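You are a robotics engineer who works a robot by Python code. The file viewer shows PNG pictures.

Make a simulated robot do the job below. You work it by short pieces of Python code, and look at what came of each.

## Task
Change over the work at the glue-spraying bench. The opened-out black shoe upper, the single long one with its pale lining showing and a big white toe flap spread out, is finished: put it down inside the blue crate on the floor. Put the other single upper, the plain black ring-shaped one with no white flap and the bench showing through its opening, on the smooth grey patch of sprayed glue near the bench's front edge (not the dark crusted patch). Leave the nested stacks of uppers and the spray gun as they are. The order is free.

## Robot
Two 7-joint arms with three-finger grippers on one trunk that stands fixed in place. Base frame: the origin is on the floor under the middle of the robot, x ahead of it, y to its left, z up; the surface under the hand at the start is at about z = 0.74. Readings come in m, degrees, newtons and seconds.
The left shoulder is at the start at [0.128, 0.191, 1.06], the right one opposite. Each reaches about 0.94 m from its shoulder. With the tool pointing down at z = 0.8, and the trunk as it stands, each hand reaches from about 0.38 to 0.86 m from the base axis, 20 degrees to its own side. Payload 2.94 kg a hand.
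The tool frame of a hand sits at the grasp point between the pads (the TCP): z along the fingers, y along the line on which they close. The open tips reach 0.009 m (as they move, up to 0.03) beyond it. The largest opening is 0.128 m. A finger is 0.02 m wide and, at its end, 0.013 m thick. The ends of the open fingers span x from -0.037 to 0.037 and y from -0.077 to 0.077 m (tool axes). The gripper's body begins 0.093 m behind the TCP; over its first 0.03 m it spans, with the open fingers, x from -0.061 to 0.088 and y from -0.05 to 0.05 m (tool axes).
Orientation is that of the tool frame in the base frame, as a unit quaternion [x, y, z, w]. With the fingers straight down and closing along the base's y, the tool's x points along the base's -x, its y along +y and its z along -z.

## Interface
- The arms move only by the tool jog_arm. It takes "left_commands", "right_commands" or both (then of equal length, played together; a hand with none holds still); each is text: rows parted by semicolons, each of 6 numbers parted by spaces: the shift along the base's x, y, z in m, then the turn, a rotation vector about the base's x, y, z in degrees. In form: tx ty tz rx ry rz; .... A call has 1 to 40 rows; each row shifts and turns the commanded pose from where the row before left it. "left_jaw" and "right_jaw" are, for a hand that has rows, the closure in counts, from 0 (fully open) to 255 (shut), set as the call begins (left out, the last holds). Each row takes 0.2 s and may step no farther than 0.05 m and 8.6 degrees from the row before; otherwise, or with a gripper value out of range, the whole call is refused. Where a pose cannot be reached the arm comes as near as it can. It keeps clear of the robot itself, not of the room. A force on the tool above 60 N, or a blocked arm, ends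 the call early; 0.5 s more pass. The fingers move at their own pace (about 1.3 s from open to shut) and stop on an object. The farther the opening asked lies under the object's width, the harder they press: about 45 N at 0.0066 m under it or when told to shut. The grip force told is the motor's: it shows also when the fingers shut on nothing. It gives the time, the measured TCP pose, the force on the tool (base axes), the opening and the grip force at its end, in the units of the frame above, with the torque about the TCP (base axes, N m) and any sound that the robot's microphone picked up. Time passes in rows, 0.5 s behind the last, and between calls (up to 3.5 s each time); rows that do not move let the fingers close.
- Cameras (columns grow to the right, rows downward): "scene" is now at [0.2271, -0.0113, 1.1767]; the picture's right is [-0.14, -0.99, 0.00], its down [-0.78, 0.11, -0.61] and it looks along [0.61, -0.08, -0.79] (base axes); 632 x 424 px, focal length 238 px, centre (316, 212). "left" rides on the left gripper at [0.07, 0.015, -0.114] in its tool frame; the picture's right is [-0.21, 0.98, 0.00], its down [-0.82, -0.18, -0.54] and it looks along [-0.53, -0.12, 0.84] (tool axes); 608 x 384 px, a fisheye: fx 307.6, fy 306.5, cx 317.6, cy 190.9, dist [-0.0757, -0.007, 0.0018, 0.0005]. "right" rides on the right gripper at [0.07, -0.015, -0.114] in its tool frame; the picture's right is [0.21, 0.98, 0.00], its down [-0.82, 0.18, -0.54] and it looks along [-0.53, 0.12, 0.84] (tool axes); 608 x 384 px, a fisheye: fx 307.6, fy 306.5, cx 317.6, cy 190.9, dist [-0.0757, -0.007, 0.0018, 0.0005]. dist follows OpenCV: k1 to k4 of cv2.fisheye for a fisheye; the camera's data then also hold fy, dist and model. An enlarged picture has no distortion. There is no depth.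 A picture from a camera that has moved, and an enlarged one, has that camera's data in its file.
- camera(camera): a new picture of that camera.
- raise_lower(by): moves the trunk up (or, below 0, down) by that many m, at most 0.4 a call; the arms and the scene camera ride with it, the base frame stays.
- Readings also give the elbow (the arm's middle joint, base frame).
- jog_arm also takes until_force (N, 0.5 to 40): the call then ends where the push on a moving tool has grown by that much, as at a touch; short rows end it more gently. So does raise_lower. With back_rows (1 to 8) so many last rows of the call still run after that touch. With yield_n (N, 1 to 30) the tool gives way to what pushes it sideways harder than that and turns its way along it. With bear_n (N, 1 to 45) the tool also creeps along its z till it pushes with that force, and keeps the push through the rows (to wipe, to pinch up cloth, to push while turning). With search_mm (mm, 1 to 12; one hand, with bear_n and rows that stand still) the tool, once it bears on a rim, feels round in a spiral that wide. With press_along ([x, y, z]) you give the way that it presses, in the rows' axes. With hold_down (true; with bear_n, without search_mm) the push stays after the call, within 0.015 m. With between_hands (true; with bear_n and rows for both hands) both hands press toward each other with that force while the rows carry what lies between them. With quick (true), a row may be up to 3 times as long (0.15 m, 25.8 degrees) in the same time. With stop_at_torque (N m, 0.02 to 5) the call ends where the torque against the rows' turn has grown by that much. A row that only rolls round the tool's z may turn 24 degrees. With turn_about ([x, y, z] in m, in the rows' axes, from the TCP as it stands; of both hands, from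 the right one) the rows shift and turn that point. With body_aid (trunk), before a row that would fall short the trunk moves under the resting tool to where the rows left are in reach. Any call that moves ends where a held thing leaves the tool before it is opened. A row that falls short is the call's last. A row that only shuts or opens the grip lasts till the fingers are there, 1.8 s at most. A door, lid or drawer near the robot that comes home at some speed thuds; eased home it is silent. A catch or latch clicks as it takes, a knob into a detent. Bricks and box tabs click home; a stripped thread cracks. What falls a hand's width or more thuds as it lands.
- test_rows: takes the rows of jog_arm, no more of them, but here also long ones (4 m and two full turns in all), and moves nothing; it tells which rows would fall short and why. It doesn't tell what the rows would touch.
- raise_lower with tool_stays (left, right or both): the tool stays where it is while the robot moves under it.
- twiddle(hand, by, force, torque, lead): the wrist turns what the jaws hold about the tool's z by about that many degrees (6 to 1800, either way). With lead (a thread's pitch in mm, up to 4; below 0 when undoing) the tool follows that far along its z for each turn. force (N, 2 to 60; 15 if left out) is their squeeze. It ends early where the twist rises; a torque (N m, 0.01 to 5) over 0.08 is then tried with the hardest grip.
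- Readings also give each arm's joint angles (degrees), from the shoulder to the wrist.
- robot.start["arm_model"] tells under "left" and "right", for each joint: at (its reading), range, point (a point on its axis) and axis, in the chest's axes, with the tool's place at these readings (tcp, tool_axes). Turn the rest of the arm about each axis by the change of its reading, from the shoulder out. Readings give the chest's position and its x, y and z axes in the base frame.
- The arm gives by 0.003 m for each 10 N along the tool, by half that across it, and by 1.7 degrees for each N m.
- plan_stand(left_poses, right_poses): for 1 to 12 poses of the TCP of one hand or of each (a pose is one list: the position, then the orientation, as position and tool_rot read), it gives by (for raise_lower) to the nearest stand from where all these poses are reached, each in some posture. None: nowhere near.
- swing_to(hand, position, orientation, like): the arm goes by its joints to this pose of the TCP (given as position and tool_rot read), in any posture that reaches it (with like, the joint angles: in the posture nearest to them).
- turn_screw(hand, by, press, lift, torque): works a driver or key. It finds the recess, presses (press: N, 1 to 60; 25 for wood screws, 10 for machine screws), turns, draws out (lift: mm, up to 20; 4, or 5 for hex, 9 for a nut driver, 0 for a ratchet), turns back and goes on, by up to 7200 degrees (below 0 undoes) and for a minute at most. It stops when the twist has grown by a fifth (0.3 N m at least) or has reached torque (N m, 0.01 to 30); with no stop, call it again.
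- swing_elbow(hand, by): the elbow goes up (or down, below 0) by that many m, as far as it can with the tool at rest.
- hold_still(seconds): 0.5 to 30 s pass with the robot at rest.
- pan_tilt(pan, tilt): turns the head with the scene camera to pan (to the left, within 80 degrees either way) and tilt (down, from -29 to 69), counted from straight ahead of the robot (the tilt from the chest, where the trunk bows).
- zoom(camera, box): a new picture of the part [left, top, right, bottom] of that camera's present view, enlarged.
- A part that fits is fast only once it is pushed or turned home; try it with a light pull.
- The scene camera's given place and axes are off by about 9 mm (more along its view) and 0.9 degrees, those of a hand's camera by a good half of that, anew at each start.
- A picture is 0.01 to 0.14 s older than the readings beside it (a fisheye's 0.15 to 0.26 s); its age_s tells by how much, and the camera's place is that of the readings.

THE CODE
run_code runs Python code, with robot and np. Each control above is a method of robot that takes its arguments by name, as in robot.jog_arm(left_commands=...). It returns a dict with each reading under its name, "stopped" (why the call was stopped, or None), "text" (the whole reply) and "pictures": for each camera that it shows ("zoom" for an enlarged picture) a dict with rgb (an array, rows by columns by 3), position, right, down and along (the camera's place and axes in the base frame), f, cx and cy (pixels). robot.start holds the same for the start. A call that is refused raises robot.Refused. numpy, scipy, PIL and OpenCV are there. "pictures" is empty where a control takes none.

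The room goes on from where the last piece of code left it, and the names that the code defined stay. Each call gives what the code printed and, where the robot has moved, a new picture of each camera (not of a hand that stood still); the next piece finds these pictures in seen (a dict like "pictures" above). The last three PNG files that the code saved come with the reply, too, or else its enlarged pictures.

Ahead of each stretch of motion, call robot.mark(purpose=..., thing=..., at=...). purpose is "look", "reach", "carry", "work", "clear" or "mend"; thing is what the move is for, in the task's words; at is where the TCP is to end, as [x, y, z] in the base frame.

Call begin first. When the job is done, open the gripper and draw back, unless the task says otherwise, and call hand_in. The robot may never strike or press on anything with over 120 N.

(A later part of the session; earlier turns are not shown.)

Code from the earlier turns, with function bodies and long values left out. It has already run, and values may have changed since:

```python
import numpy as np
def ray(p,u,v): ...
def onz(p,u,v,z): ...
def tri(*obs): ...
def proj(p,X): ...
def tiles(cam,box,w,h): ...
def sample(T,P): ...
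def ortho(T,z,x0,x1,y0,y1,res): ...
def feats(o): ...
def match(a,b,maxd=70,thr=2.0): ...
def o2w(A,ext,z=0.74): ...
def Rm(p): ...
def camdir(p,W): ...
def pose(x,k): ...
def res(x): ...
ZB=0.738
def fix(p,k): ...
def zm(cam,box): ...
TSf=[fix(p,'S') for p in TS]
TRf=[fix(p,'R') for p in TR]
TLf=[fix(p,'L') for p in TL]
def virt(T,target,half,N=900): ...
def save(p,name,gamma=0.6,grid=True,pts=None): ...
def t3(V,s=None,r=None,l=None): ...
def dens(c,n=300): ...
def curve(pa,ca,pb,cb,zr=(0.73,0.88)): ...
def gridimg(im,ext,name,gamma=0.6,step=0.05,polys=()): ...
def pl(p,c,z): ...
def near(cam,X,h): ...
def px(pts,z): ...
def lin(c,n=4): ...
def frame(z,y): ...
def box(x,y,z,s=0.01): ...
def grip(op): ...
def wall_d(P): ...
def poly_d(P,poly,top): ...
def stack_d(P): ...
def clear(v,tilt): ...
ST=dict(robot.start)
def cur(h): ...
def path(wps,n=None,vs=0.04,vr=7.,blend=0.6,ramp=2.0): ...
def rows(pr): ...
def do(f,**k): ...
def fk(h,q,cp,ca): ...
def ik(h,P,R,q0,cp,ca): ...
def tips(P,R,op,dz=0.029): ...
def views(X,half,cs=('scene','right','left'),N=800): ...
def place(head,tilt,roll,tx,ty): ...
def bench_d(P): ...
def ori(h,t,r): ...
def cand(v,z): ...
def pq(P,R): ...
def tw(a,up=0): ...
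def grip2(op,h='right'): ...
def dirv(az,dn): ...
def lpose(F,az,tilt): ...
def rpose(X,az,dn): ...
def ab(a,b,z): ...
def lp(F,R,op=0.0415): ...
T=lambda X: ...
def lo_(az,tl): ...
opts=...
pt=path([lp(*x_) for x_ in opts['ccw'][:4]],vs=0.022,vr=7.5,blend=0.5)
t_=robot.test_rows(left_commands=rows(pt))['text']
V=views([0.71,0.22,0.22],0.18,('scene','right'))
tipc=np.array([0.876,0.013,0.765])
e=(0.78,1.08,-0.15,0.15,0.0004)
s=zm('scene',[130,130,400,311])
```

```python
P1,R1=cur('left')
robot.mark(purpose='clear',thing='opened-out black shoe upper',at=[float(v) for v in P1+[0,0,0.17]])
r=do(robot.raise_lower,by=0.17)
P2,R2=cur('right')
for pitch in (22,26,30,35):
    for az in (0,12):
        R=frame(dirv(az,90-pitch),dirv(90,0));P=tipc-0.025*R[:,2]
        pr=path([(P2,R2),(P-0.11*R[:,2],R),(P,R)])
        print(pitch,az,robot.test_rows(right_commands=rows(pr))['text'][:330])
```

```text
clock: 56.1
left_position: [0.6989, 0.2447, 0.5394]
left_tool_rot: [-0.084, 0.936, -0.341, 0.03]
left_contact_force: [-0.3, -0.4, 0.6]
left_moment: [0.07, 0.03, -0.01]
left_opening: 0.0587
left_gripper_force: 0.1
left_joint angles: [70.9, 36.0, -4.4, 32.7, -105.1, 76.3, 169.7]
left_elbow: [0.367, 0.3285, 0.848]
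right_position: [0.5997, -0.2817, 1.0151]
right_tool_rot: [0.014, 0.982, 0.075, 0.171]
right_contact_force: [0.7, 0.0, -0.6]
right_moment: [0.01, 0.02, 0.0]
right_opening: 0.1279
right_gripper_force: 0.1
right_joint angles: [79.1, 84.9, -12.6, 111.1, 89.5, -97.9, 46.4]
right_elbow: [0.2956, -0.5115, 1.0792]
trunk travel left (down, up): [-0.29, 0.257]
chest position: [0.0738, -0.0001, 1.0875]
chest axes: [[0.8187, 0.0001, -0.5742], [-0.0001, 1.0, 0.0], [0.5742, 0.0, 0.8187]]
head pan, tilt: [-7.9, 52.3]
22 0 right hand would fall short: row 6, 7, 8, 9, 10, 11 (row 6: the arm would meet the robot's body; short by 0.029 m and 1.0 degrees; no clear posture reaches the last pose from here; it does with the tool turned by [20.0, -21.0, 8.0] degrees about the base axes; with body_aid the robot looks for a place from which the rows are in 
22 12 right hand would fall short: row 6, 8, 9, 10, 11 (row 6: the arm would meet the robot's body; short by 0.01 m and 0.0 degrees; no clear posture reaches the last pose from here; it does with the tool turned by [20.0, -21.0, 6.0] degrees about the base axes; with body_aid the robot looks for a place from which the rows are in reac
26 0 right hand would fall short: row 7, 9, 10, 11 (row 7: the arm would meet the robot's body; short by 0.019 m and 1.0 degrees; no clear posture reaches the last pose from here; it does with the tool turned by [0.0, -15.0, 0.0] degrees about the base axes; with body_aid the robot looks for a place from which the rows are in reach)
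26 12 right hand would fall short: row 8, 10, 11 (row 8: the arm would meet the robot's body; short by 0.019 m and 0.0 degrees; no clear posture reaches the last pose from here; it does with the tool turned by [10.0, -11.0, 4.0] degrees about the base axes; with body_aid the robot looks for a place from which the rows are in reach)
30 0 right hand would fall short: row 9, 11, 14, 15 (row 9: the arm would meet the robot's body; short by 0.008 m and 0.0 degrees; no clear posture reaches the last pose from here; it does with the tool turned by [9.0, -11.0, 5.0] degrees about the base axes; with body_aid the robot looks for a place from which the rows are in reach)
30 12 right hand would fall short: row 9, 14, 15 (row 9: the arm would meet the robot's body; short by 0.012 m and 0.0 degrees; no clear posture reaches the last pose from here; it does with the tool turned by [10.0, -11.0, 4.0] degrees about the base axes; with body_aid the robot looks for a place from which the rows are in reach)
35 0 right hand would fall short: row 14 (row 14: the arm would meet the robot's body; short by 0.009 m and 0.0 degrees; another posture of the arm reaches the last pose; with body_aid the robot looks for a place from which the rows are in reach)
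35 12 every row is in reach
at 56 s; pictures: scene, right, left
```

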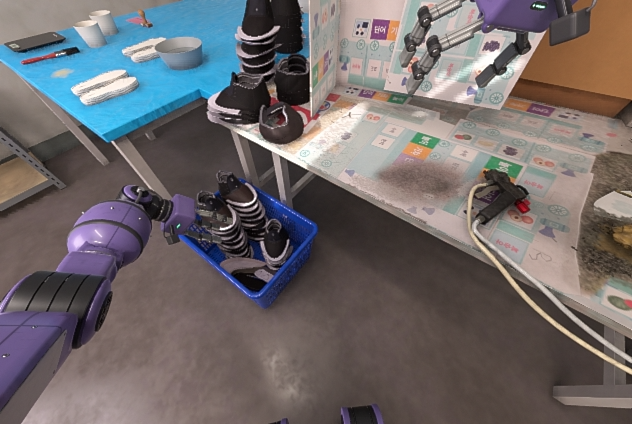

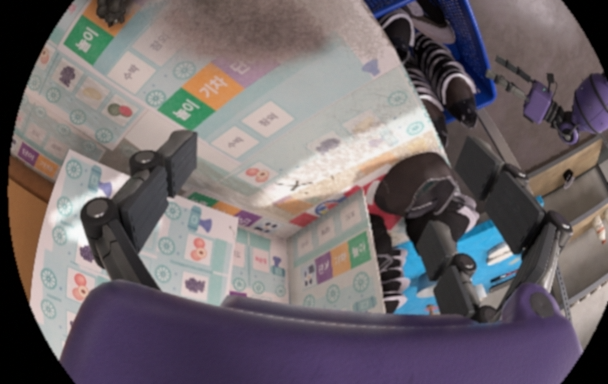

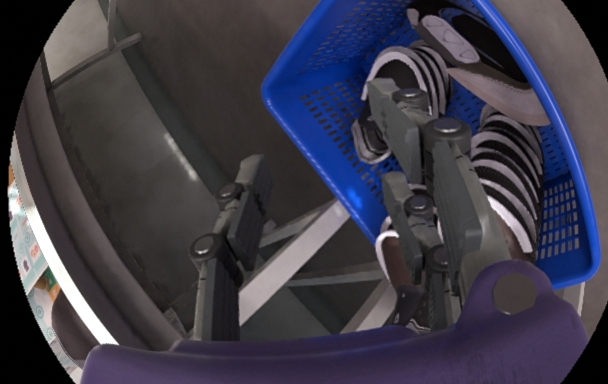

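```python
Rq=frame(dirv(7,90-38),dirv(93,0));Pq=np.array([0.868,0.016,0.777])-0.009*Rq[:,2];preq=Pq-0.06*Rq[:,2]+[0,0.002,0.005]
print(Rq.round(3),Pq)
pr=path([(P2,R2),(preq-0.04*Rq[:,2]+[0,-0.01,0],Rq),(preq,Rq)],vs=0.04,blend=0.7,ramp=2.5)
t_=robot.test_rows(right_commands=rows(pr)+'; '+rows(path([(preq,Rq),(Pq,Rq)]))+'; -0.015 -0.005 0.04 0 0 0')['text'];print(t_)
if t_.startswith('every'):
    robot.mark(purpose='reach',thing='plain black ring-shaped upper',at=[float(v) for v in Pq])
    r=do(robot.jog_arm,right_commands=rows(pr),left_commands='; '.join(['0 0 0 0 0 0']*(len(pr[0])-1)),left_jaw=0)
```

```text
[[-0.788 -0.079  0.611]
 [-0.041  0.996  0.075]
 [-0.615  0.034 -0.788]] [0.86250035 0.01532473 0.7840921 ]
every row is in reach
clock: 59.2
left_position: [0.6993, 0.246, 0.5408]
left_tool_rot: [-0.085, 0.936, -0.339, 0.03]
left_contact_force: [-1.7, -0.7, 0.3]
left_moment: [-0.01, 0.02, 0.02]
left_opening: 0.1278
left_gripper_force: 0.1
left_joint angles: [70.8, 36.1, -4.4, 33.1, -105.1, 76.3, 170.1]
left_elbow: [0.3644, 0.3308, 0.8465]
right_position: [0.8248, 0.0146, 0.8394]
right_tool_rot: [-0.03, 0.944, 0.028, 0.327]
right_contact_force: [-0.3, -0.2, -0.1]
right_moment: [0.01, 0.01, 0.02]
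right_opening: 0.1279
right_gripper_force: 0.1
right_joint angles: [91.8, 26.2, -30.1, 75.8, 24.1, -82.5, 39.8]
right_elbow: [0.4443, -0.2191, 0.9118]
left joints allow a turn about the tool's z of: [340.0, 0.0]
right joints allow a turn about the tool's z of: [170.0, -230.0]
trunk travel left (down, up): [-0.29, 0.257]
chest position: [0.0737, -0.0001, 1.0872]
chest axes: [[0.8187, 0.0001, -0.5742], [-0.0001, 1.0, 0.0], [0.5742, 0.0, 0.8187]]
head pan, tilt: [-7.9, 52.3]
at 59 s; pictures: scene, right, left
```

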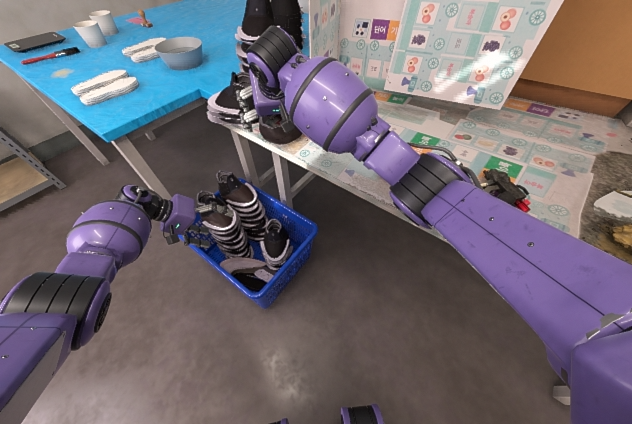

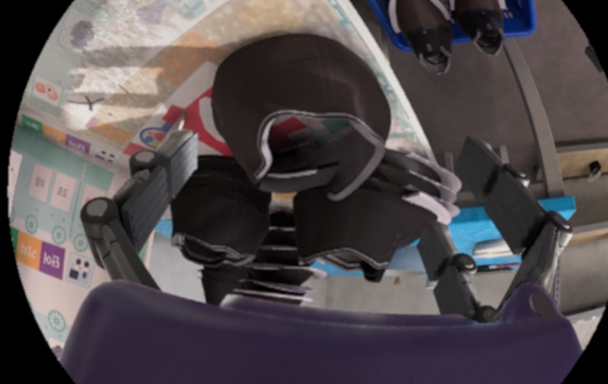

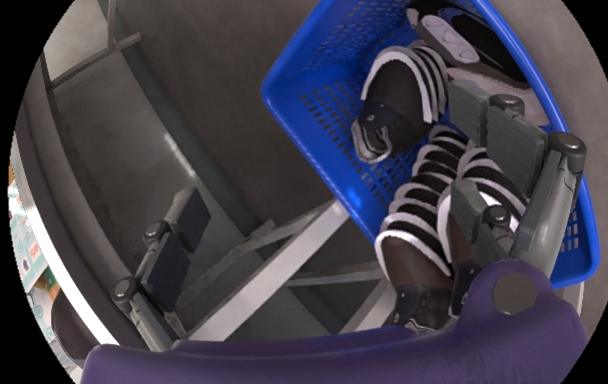

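```python
a=zm('right',[150,10,470,260])
chk=np.r_[tips(Pq,Rq,0.128,0.009),[[0.8321,0.0185,0.7946],[0.932,0.0517,0.8078],[0.9461,-0.012,0.8032],[0.9502,-0.096,0.738],[0.9033,0.0467,0.7885]]]
print(chk.round(3));save(a,'a.png',0.45,pts=chk)
P2,R2=cur('right');print(robot.test_rows(right_commands=rows(path([(P2,R2),(Pq,Rq)],vs=0.018)))['text'])
```

```text
[[ 0.892  0.081  0.802]
 [ 0.876  0.08   0.79 ]
 [ 0.85   0.079  0.769]
 [ 0.834  0.078  0.756]
 [ 0.881 -0.047  0.781]
 [ 0.865 -0.048  0.769]
 [ 0.882 -0.06   0.781]
 [ 0.866 -0.061  0.768]
 [ 0.832  0.018  0.795]
 [ 0.932  0.052  0.808]
 [ 0.946 -0.012  0.803]
 [ 0.95  -0.096  0.738]
 [ 0.903  0.047  0.788]]
every row is in reach
at 59 s; pictures: scene, a.png
```

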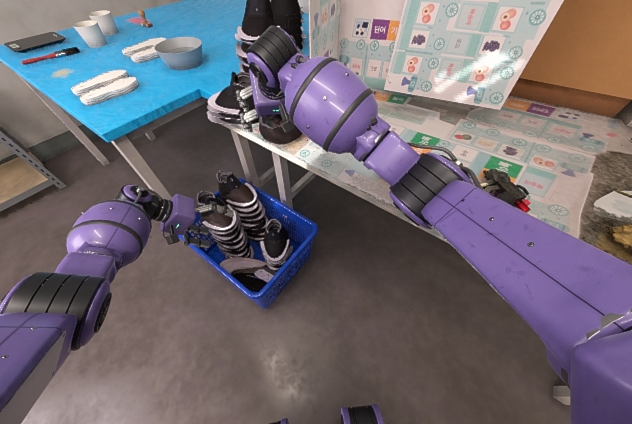

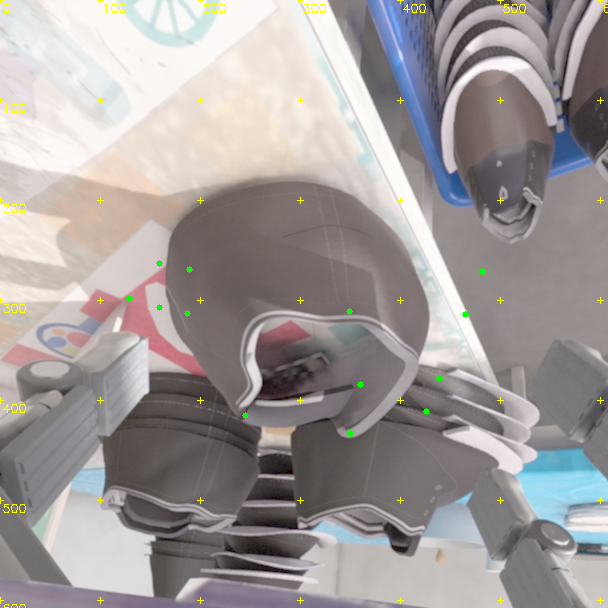

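```python
Pq2=Pq+[0.004,-0.003,-0.001]
pr=path([(P2,R2),(Pq2,Rq)],vs=0.02)
t_=robot.test_rows(right_commands=rows(pr))['text'];print(t_)
if t_.startswith('every'):
    robot.mark(purpose='reach',thing='plain black ring-shaped upper',at=[float(v) for v in Pq2])
    r=do(robot.jog_arm,right_commands=rows(pr))
    if r['stopped'] is None and np.linalg.norm(r['right_contact_force'])<4:
        d=-0.002*Rq[:,2]
        r=do(robot.jog_arm,right_commands='; '.join(['%.5f %.5f %.5f 0 0 0'%tuple(d)]*4+['0 0 0 0 0 0']),right_jaw=120)
```

```text
every row is in reach
clock: 60.9
left_position: [0.6994, 0.2459, 0.5407]
left_tool_rot: [-0.085, 0.936, -0.339, 0.03]
left_contact_force: [1.0, 0.1, 1.0]
left_moment: [0.01, 0.01, -0.03]
left_opening: 0.1278
left_gripper_force: 0.0
left_joint angles: [70.8, 36.1, -4.4, 33.1, -105.1, 76.3, 170.1]
left_elbow: [0.3644, 0.3308, 0.8465]
right_position: [0.8659, 0.0124, 0.7816]
right_tool_rot: [-0.034, 0.945, 0.029, 0.323]
right_contact_force: [0.0, -0.2, -0.6]
right_moment: [-0.02, -0.01, -0.03]
right_opening: 0.1279
right_gripper_force: 0.1
right_joint angles: [93.4, 22.6, -30.8, 59.8, 23.4, -70.4, 35.4]
right_elbow: [0.4483, -0.1949, 0.9177]
right joints allow a turn about the tool's z of: [180.0, -230.0]
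trunk travel left (down, up): [-0.29, 0.257]
chest position: [0.0738, 0.0, 1.0872]
chest axes: [[0.8186, -0.0001, -0.5743], [0.0, 1.0, -0.0001], [0.5743, 0.0, 0.8186]]
head pan, tilt: [-7.9, 52.3]
clock: 62.1
left_position: [0.6994, 0.2457, 0.5409]
left_tool_rot: [-0.084, 0.936, -0.34, 0.03]
left_contact_force: [-0.2, 0.1, -1.1]
left_moment: [0.04, -0.01, 0.02]
left_opening: 0.1278
left_gripper_force: 0.0
left_joint angles: [70.8, 36.1, -4.4, 33.1, -105.1, 76.3, 170.1]
left_elbow: [0.3644, 0.3308, 0.8465]
right_position: [0.8622, 0.0103, 0.7887]
right_tool_rot: [-0.033, 0.946, 0.027, 0.321]
right_contact_force: [0.0, 0.2, 0.6]
right_moment: [-0.02, -0.04, 0.0]
right_opening: 0.0657
right_gripper_force: 1.8
right_joint angles: [93.2, 23.1, -30.6, 61.5, 23.7, -72.1, 35.5]
right_elbow: [0.4488, -0.1972, 0.918]
right joints allow a turn about the tool's z of: [180.0, -230.0]
trunk travel left (down, up): [-0.29, 0.257]
chest position: [0.0737, -0.0001, 1.0872]
chest axes: [[0.8187, 0.0, -0.5742], [0.0, 1.0, 0.0], [0.5742, 0.0, 0.8187]]
head pan, tilt: [-7.9, 52.3]
at 62 s; pictures: scene, right
```

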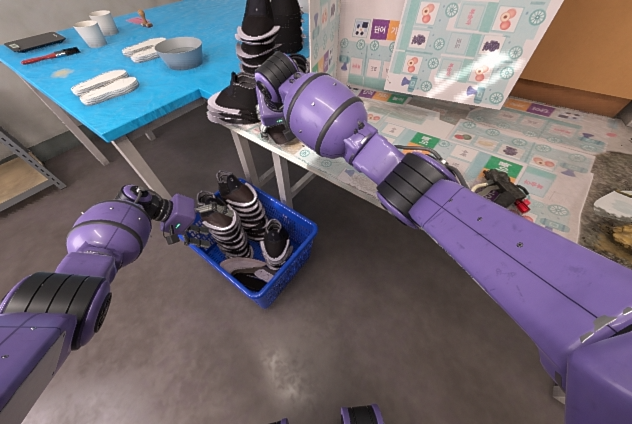

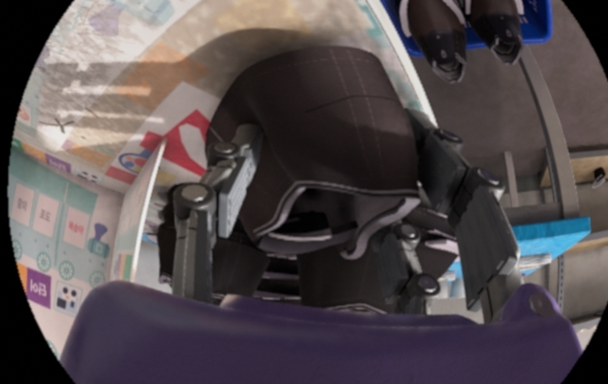

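```python
save(zm('right',[160,20,480,300]),'a.png',0.42)
save(zm('scene',[230,90,330,157]),'b.png',0.5)
```

```text
at 62 s; pictures: a.png, b.png
```

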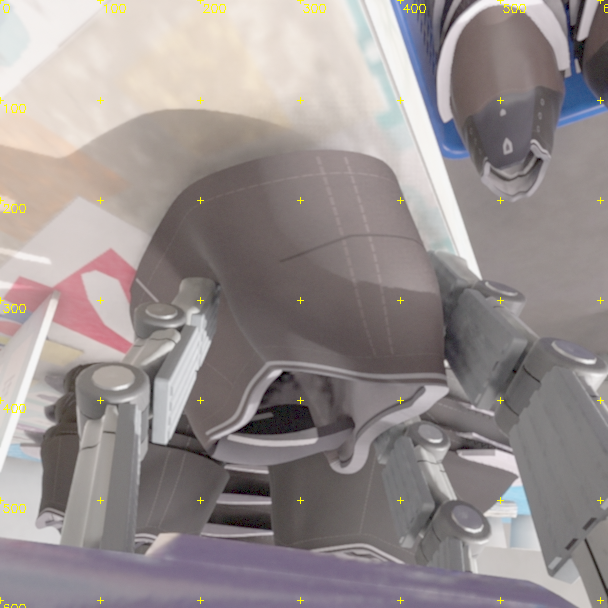

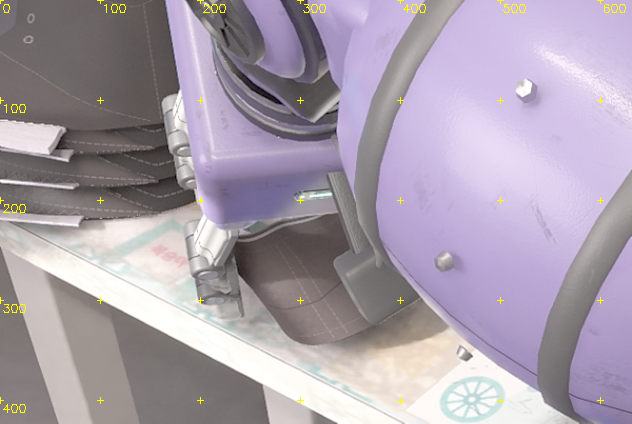

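```python
sc=fix(seen['scene'],'S');print([onz(sc,*q,ZB).round(3) for q in [(425,179),(377,166),(470,190),(420,160),(420,200)]])
P2,R2=cur('right')
pr=path([(P2,R2),(P2+[-0.006,-0.002,0.018],R2),(P2+[-0.04,-0.022,0.04],R2)],vs=0.015)
txt='0 0 0 0 0 0; 0 0 0 0 0 0; '+rows(pr)
t_=robot.test_rows(right_commands=txt)['text'];print(t_)
if t_.startswith('every'):
    robot.mark(purpose='carry',thing='plain black ring-shaped upper',at=[0.59,-0.315,0.79])
    r=do(robot.jog_arm,right_commands=txt,right_jaw=155)
```

```text
[array([ 0.628, -0.357,  0.738]), array([ 0.695, -0.246,  0.738]), array([ 0.575, -0.455,  0.738]), array([ 0.702, -0.375,  0.738]), array([ 0.561, -0.315,  0.738])]
every row is in reach
clock: 64.7
left_position: [0.6995, 0.2457, 0.5408]
left_tool_rot: [-0.084, 0.936, -0.34, 0.03]
left_contact_force: [0.4, 0.6, 0.2]
left_moment: [0.02, -0.01, -0.02]
left_opening: 0.1278
left_gripper_force: 0.1
left_joint angles: [70.8, 36.1, -4.4, 33.1, -105.1, 76.3, 170.1]
left_elbow: [0.3644, 0.3308, 0.8465]
right_position: [0.8225, -0.0116, 0.8266]
right_tool_rot: [-0.034, 0.945, 0.028, 0.323]
right_contact_force: [0.4, 1.0, -0.4]
right_moment: [0.03, 0.01, 0.02]
right_opening: 0.0496
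right_gripper_force: 0.6
right_joint angles: [89.1, 28.1, -28.3, 77.9, 24.8, -82.3, 37.7]
right_elbow: [0.441, -0.236, 0.9049]
right joints allow a turn about the tool's z of: [180.0, -30.0]
trunk travel left (down, up): [-0.29, 0.257]
chest position: [0.0738, -0.0001, 1.0872]
chest axes: [[0.8186, 0.0, -0.5744], [0.0, 1.0, 0.0], [0.5744, 0.0, 0.8186]]
head pan, tilt: [-7.9, 52.3]
at 65 s; pictures: scene, right
```

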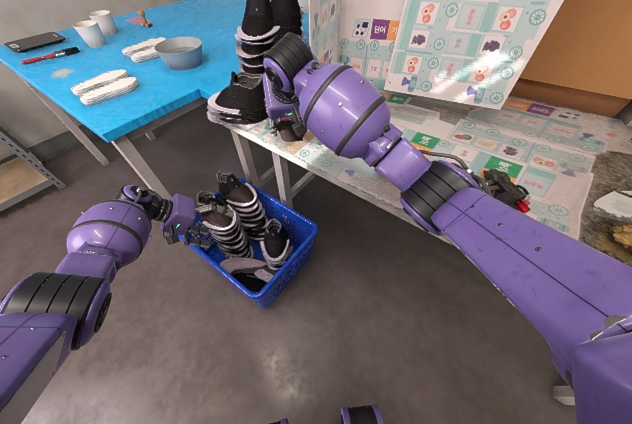

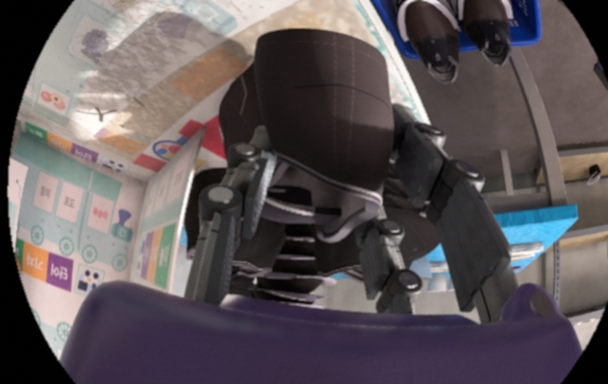

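```python
save(zm('right',[160,10,480,300]),'a.png',0.42)
save(zm('scene',[235,85,355,165]),'b.png',0.5)
e=(0.45,0.80,-0.55,-0.15,0.0005);gridimg(ortho(V['TR']+TRf,ZB,*e),e,'c.png',1.0)
```

```text
at 65 s; pictures: a.png, b.png, c.png
```

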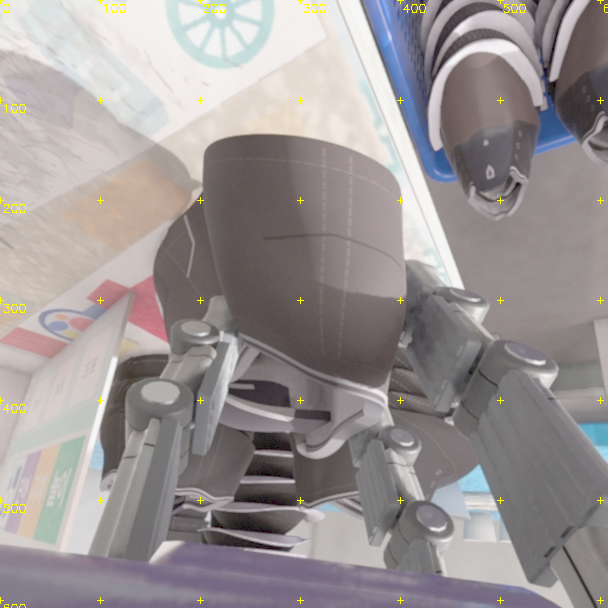

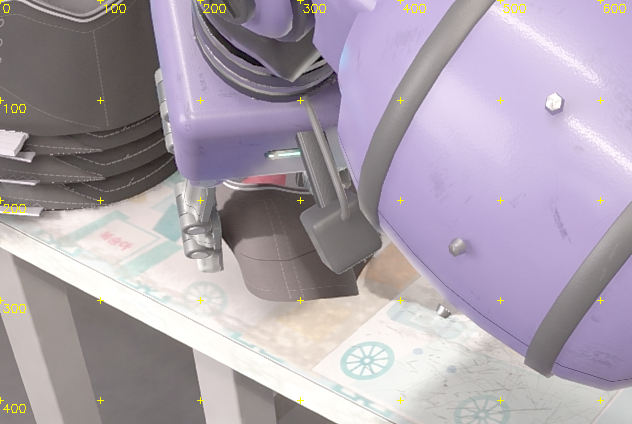

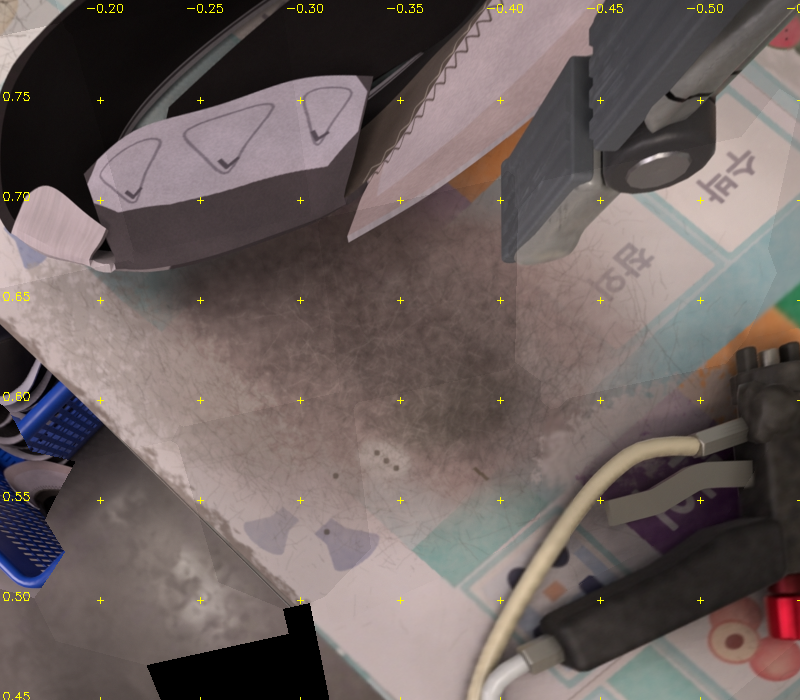

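```python
P2,R2=cur('right');Pf=np.array([0.598,-0.335,0.790])
pr=path([(P2,R2),([0.76,-0.10,0.835],R2),(Pf+[0.004,0.006,0.04],R2),(Pf,R2)],vs=0.028,blend=0.7,ramp=4)
print(len(pr[0]),robot.test_rows(right_commands=rows(pr)+'; -0.04 0 0.12 0 0 0')['text'])
q=np.array(ST['right_joint angles']);cp,ca=np.array(ST['chest position']),ST['chest axes']
for i,(p,r_) in enumerate(zip(*pr)):
    q,e_=ik('right',p,r_.as_matrix(),q,cp,ca)
    if i%3==0 or i==len(pr[0])-1: print(p.round(3),q.round(),round(e_,1),fk('right',q,cp,ca)[2][3].round(3))
```

```text
21 every row is in reach
[ 0.822 -0.012  0.827] [ 89.  28. -28.  78.  25. -82.  38.] 0.0 [ 0.436 -0.237  0.903]
[ 0.805 -0.036  0.829] [ 86.  31. -27.  84.  26. -84.  38.] 0.0 [ 0.426 -0.263  0.894]
[ 0.761 -0.099  0.834] [ 78.  39. -22.  98.  30. -88.  38.] 0.0 [ 0.393 -0.324  0.877]
[ 0.715 -0.165  0.834] [ 69.  46. -16. 109.  34. -89.  37.] 0.0 [ 0.348 -0.384  0.867]
[ 0.67  -0.231  0.832] [ 57.  53.  -7. 117.  40. -88.  35.] 0.0 [ 0.291 -0.438  0.867]
[ 0.625 -0.296  0.831] [ 44.  59.   5. 122.  46. -85.  30.] 0.0 [ 0.224 -0.48   0.873]
[ 0.6   -0.333  0.802] [ 34.  58.  11. 122.  47. -79.  26.] 0.0 [ 0.174 -0.491  0.866]
[ 0.598 -0.335  0.79 ] [ 33.  57.  11. 122.  46. -78.  25.] 0.0 [ 0.167 -0.489  0.862]
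at 65 s; pictures: scene
```

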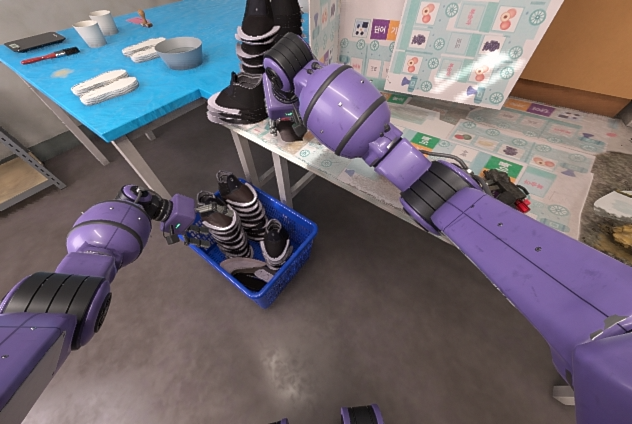

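```python
robot.mark(purpose='carry',thing='plain black ring-shaped upper',at=[float(v) for v in Pf])
r=do(robot.jog_arm,right_commands=rows(pr))
```

```text
clock: 69.1
left_position: [0.6993, 0.2459, 0.5408]
left_tool_rot: [-0.085, 0.936, -0.34, 0.03]
left_contact_force: [0.1, 0.4, -0.2]
left_moment: [0.03, -0.01, 0.0]
left_opening: 0.1278
left_gripper_force: 0.1
left_joint angles: [70.9, 36.0, -4.5, 32.6, -105.1, 76.2, 169.8]
left_elbow: [0.3653, 0.3282, 0.8473]
right_position: [0.5963, -0.3356, 0.7919]
right_tool_rot: [-0.034, 0.946, 0.029, 0.322]
right_contact_force: [-0.2, -0.5, 0.6]
right_moment: [-0.06, -0.06, 0.03]
right_opening: 0.0496
right_gripper_force: 1.7
right_joint angles: [31.7, 60.0, 9.7, 122.1, 47.5, -75.6, 27.0]
right_elbow: [0.167, -0.5001, 0.8763]
right joints allow a turn about the tool's z of: [240.0, -230.0]
trunk travel left (down, up): [-0.29, 0.257]
chest position: [0.0751, -0.0002, 1.0887]
chest axes: [[0.8191, -0.0001, -0.5736], [0.0, 1.0, -0.0001], [0.5736, 0.0001, 0.8191]]
head pan, tilt: [-7.9, 52.3]
at 69 s; pictures: scene, right
```

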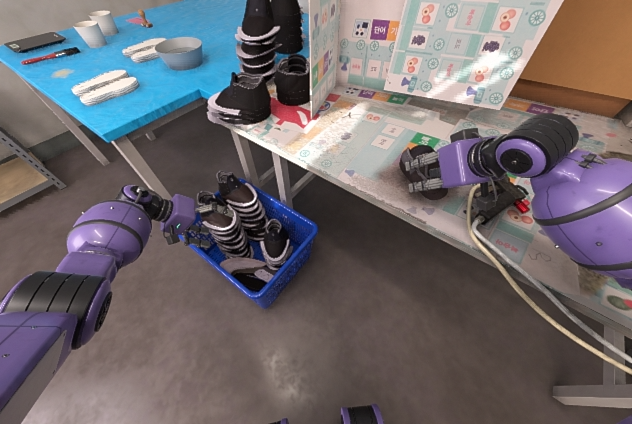

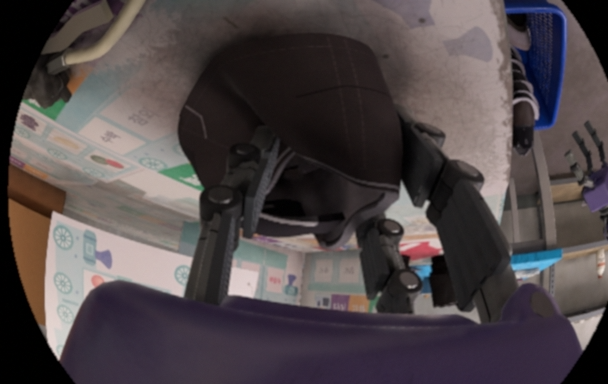

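```python
P2,R2=cur('right')
robot.mark(purpose='clear',thing='plain black ring-shaped upper',at=[float(v) for v in P2+[-0.05,0,0.15]])
r=do(robot.jog_arm,right_commands='0 0 0 0 0 0',right_jaw=0)
save(zm('right',[100,0,540,300]),'a.png',0.45);save(zm('scene',[370,125,510,219]),'b.png',0.55)
```

```text
clock: 70.3
left_position: [0.6994, 0.2458, 0.5408]
left_tool_rot: [-0.085, 0.936, -0.34, 0.03]
left_contact_force: [-0.5, -1.0, 0.5]
left_mean force: [0.03, -0.02, -0.26]
left_moment: [0.0, 0.02, 0.0]
left_opening: 0.1278
left_gripper_force: 0.0
left_joint angles: [70.9, 36.0, -4.5, 32.6, -105.1, 76.2, 169.8]
left_elbow: [0.3653, 0.3282, 0.8473]
right_position: [0.5971, -0.3346, 0.7917]
right_tool_rot: [-0.035, 0.945, 0.03, 0.324]
right_contact_force: [0.2, 0.5, 0.2]
right_mean force: [0.08, -0.07, 0.93]
right_moment: [-0.04, -0.01, 0.02]
right_opening: 0.128
right_gripper_force: 0.4
right_joint angles: [31.7, 59.9, 9.7, 122.0, 47.6, -75.2, 26.9]
right_elbow: [0.167, -0.5001, 0.8763]
right joints allow a turn about the tool's z of: [240.0, -230.0]
trunk travel left (down, up): [-0.29, 0.257]
chest position: [0.0752, -0.0003, 1.0887]
chest axes: [[0.8191, 0.0, -0.5737], [0.0, 1.0, 0.0], [0.5737, 0.0, 0.8191]]
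head pan, tilt: [-7.9, 52.3]
at 70 s; pictures: scene, right, a.png, b.png
```

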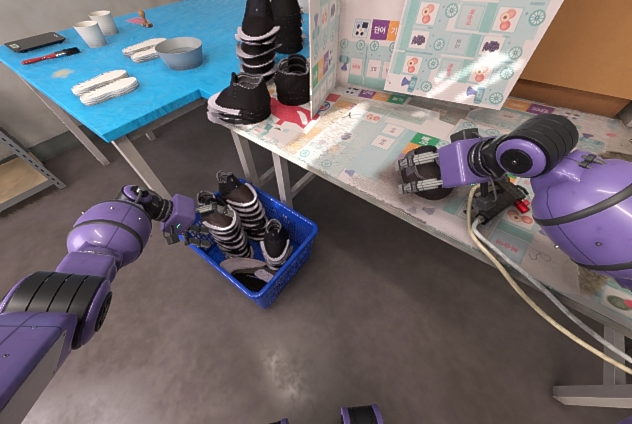

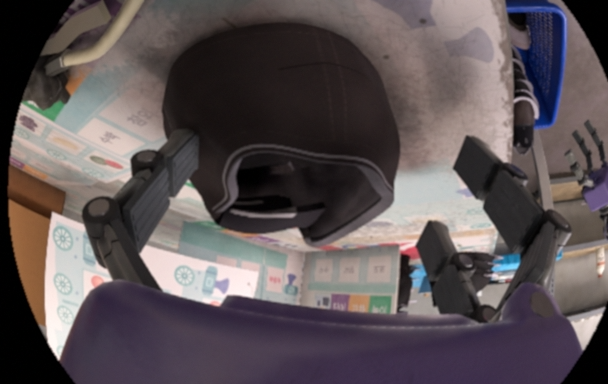

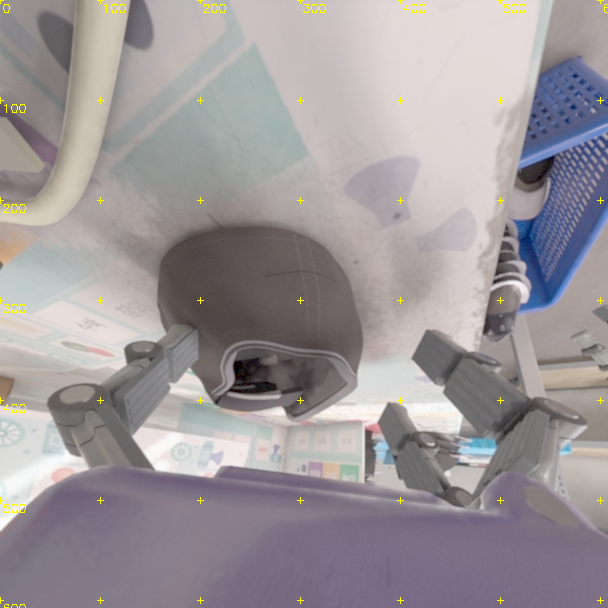

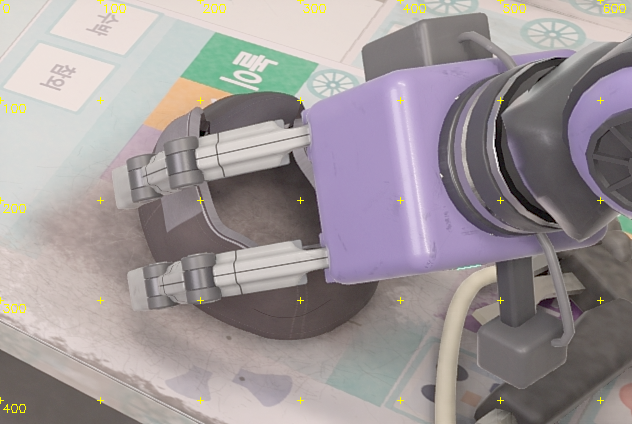

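```python
P2,R2=cur('right');Pe=P2+[-0.03,-0.015,0.19]
pr=path([(P2,R2),(P2+[-0.012,-0.01,0.03],R2),(Pe,R2)],vs=0.035,ramp=3)
t_=robot.test_rows(right_commands=rows(pr))['text'];print(t_)
if t_.startswith('every'):
    robot.mark(purpose='clear',thing='plain black ring-shaped upper',at=[float(v) for v in Pe])
    r=do(robot.jog_arm,right_commands=rows(pr))
```

```text
every row is in reach
clock: 72.5
left_position: [0.6995, 0.2458, 0.5408]
left_tool_rot: [-0.083, 0.936, -0.34, 0.029]
left_contact_force: [-0.4, -0.4, 0.2]
left_moment: [0.01, -0.02, 0.02]
left_opening: 0.1278
left_gripper_force: 0.0
left_joint angles: [70.8, 36.1, -4.5, 33.0, -105.1, 76.3, 170.0]
left_elbow: [0.3643, 0.3296, 0.8468]
right_position: [0.5671, -0.3498, 0.9808]
right_tool_rot: [-0.034, 0.945, 0.031, 0.323]
right_contact_force: [0.7, -0.7, 0.2]
right_moment: [-0.03, 0.01, -0.03]
right_opening: 0.128
right_gripper_force: 0.1
right_joint angles: [39.4, 74.9, 27.6, 126.2, 71.1, -92.9, 32.3]
right_elbow: [0.2039, -0.5341, 0.9757]
right joints allow a turn about the tool's z of: [150.0, -210.0]
trunk travel left (down, up): [-0.29, 0.257]
chest position: [0.075, -0.0008, 1.0882]
chest axes: [[0.8188, 0.0, -0.5741], [0.0, 1.0, 0.0], [0.5741, 0.0, 0.8188]]
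head pan, tilt: [-7.9, 52.3]
at 73 s; pictures: scene, right
```

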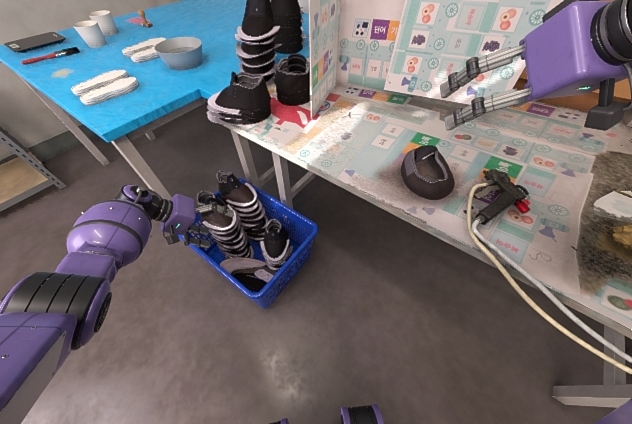

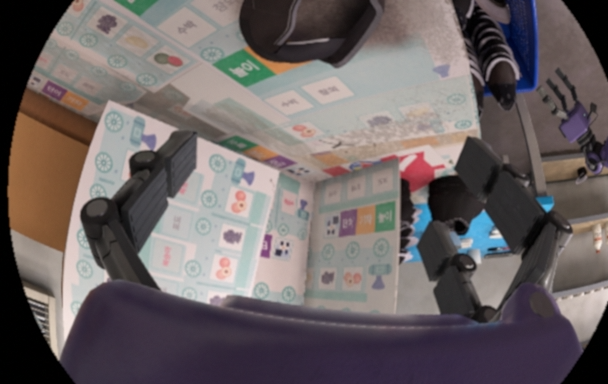

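```python
TS2=[fix(p,'S') for p in tiles('scene',[150,0,632,320],126,84)]
TR2=[fix(p,'R') for p in tiles('right',[130,0,480,140],110,110)]
e=(0.40,1.15,-0.70,0.30,0.001)
gridimg(ortho(TS2,ZB,*e),e,'a.png',0.8,0.1);gridimg(ortho(TSf,ZB,*e),e,'b.png',0.8,0.1)
save(zm('scene',[150,155,370,315]),'c.png',0.6,pts=[[0.918,0.3416,0.4092],[1.0412,0.2638,0.4126],[0.824,0.107,0.2503]])
```

```text
at 73 s; pictures: a.png, b.png, c.png
```

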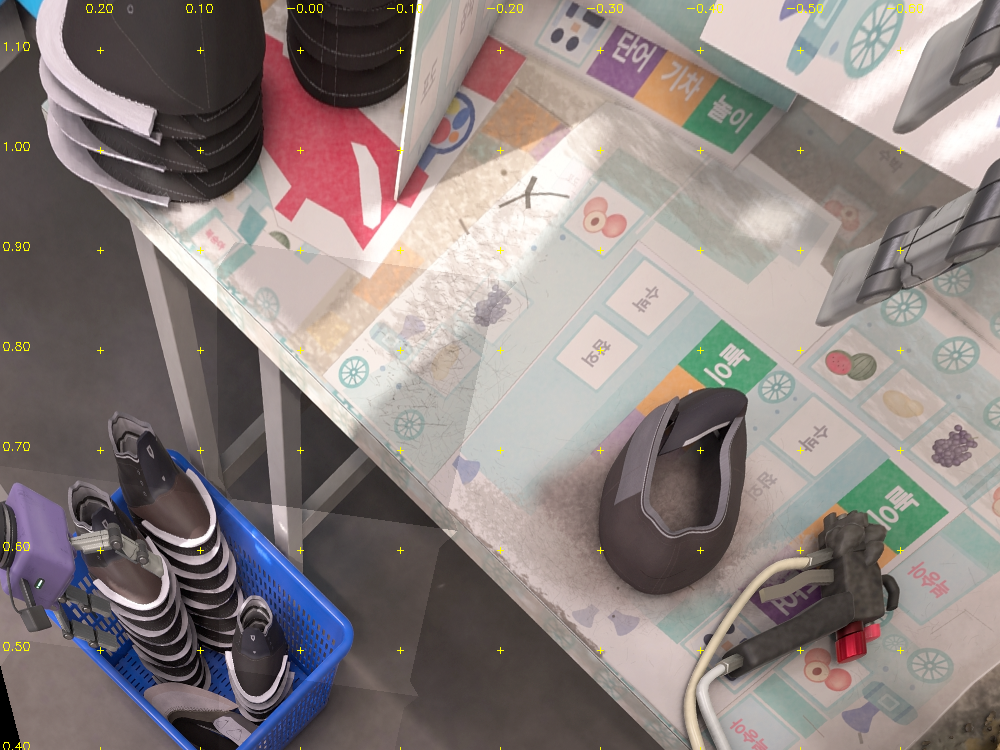

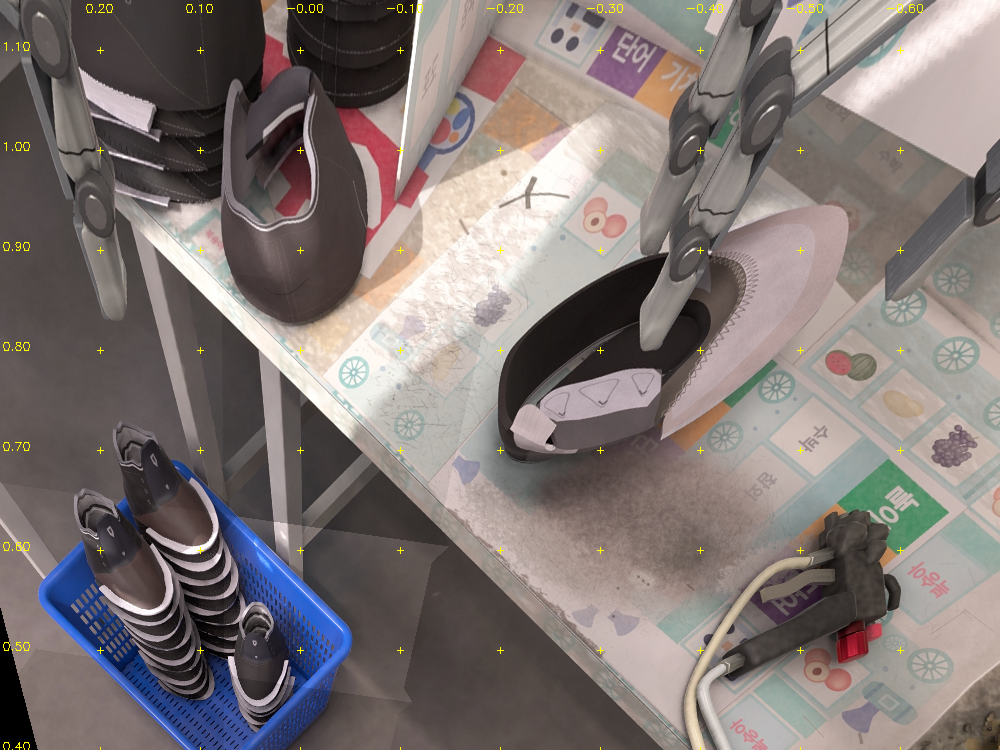

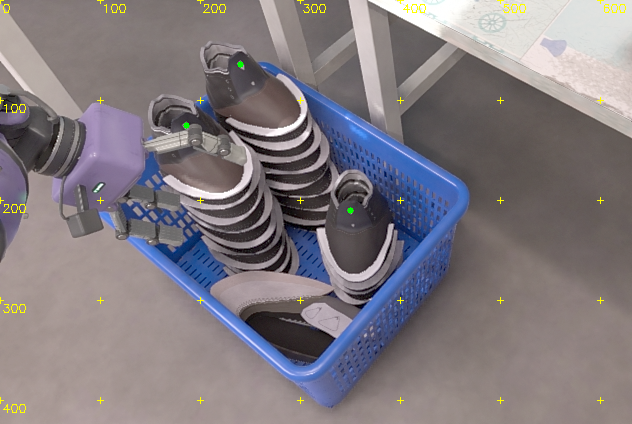

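Request:
hand_in()

```text
Handed in.
```

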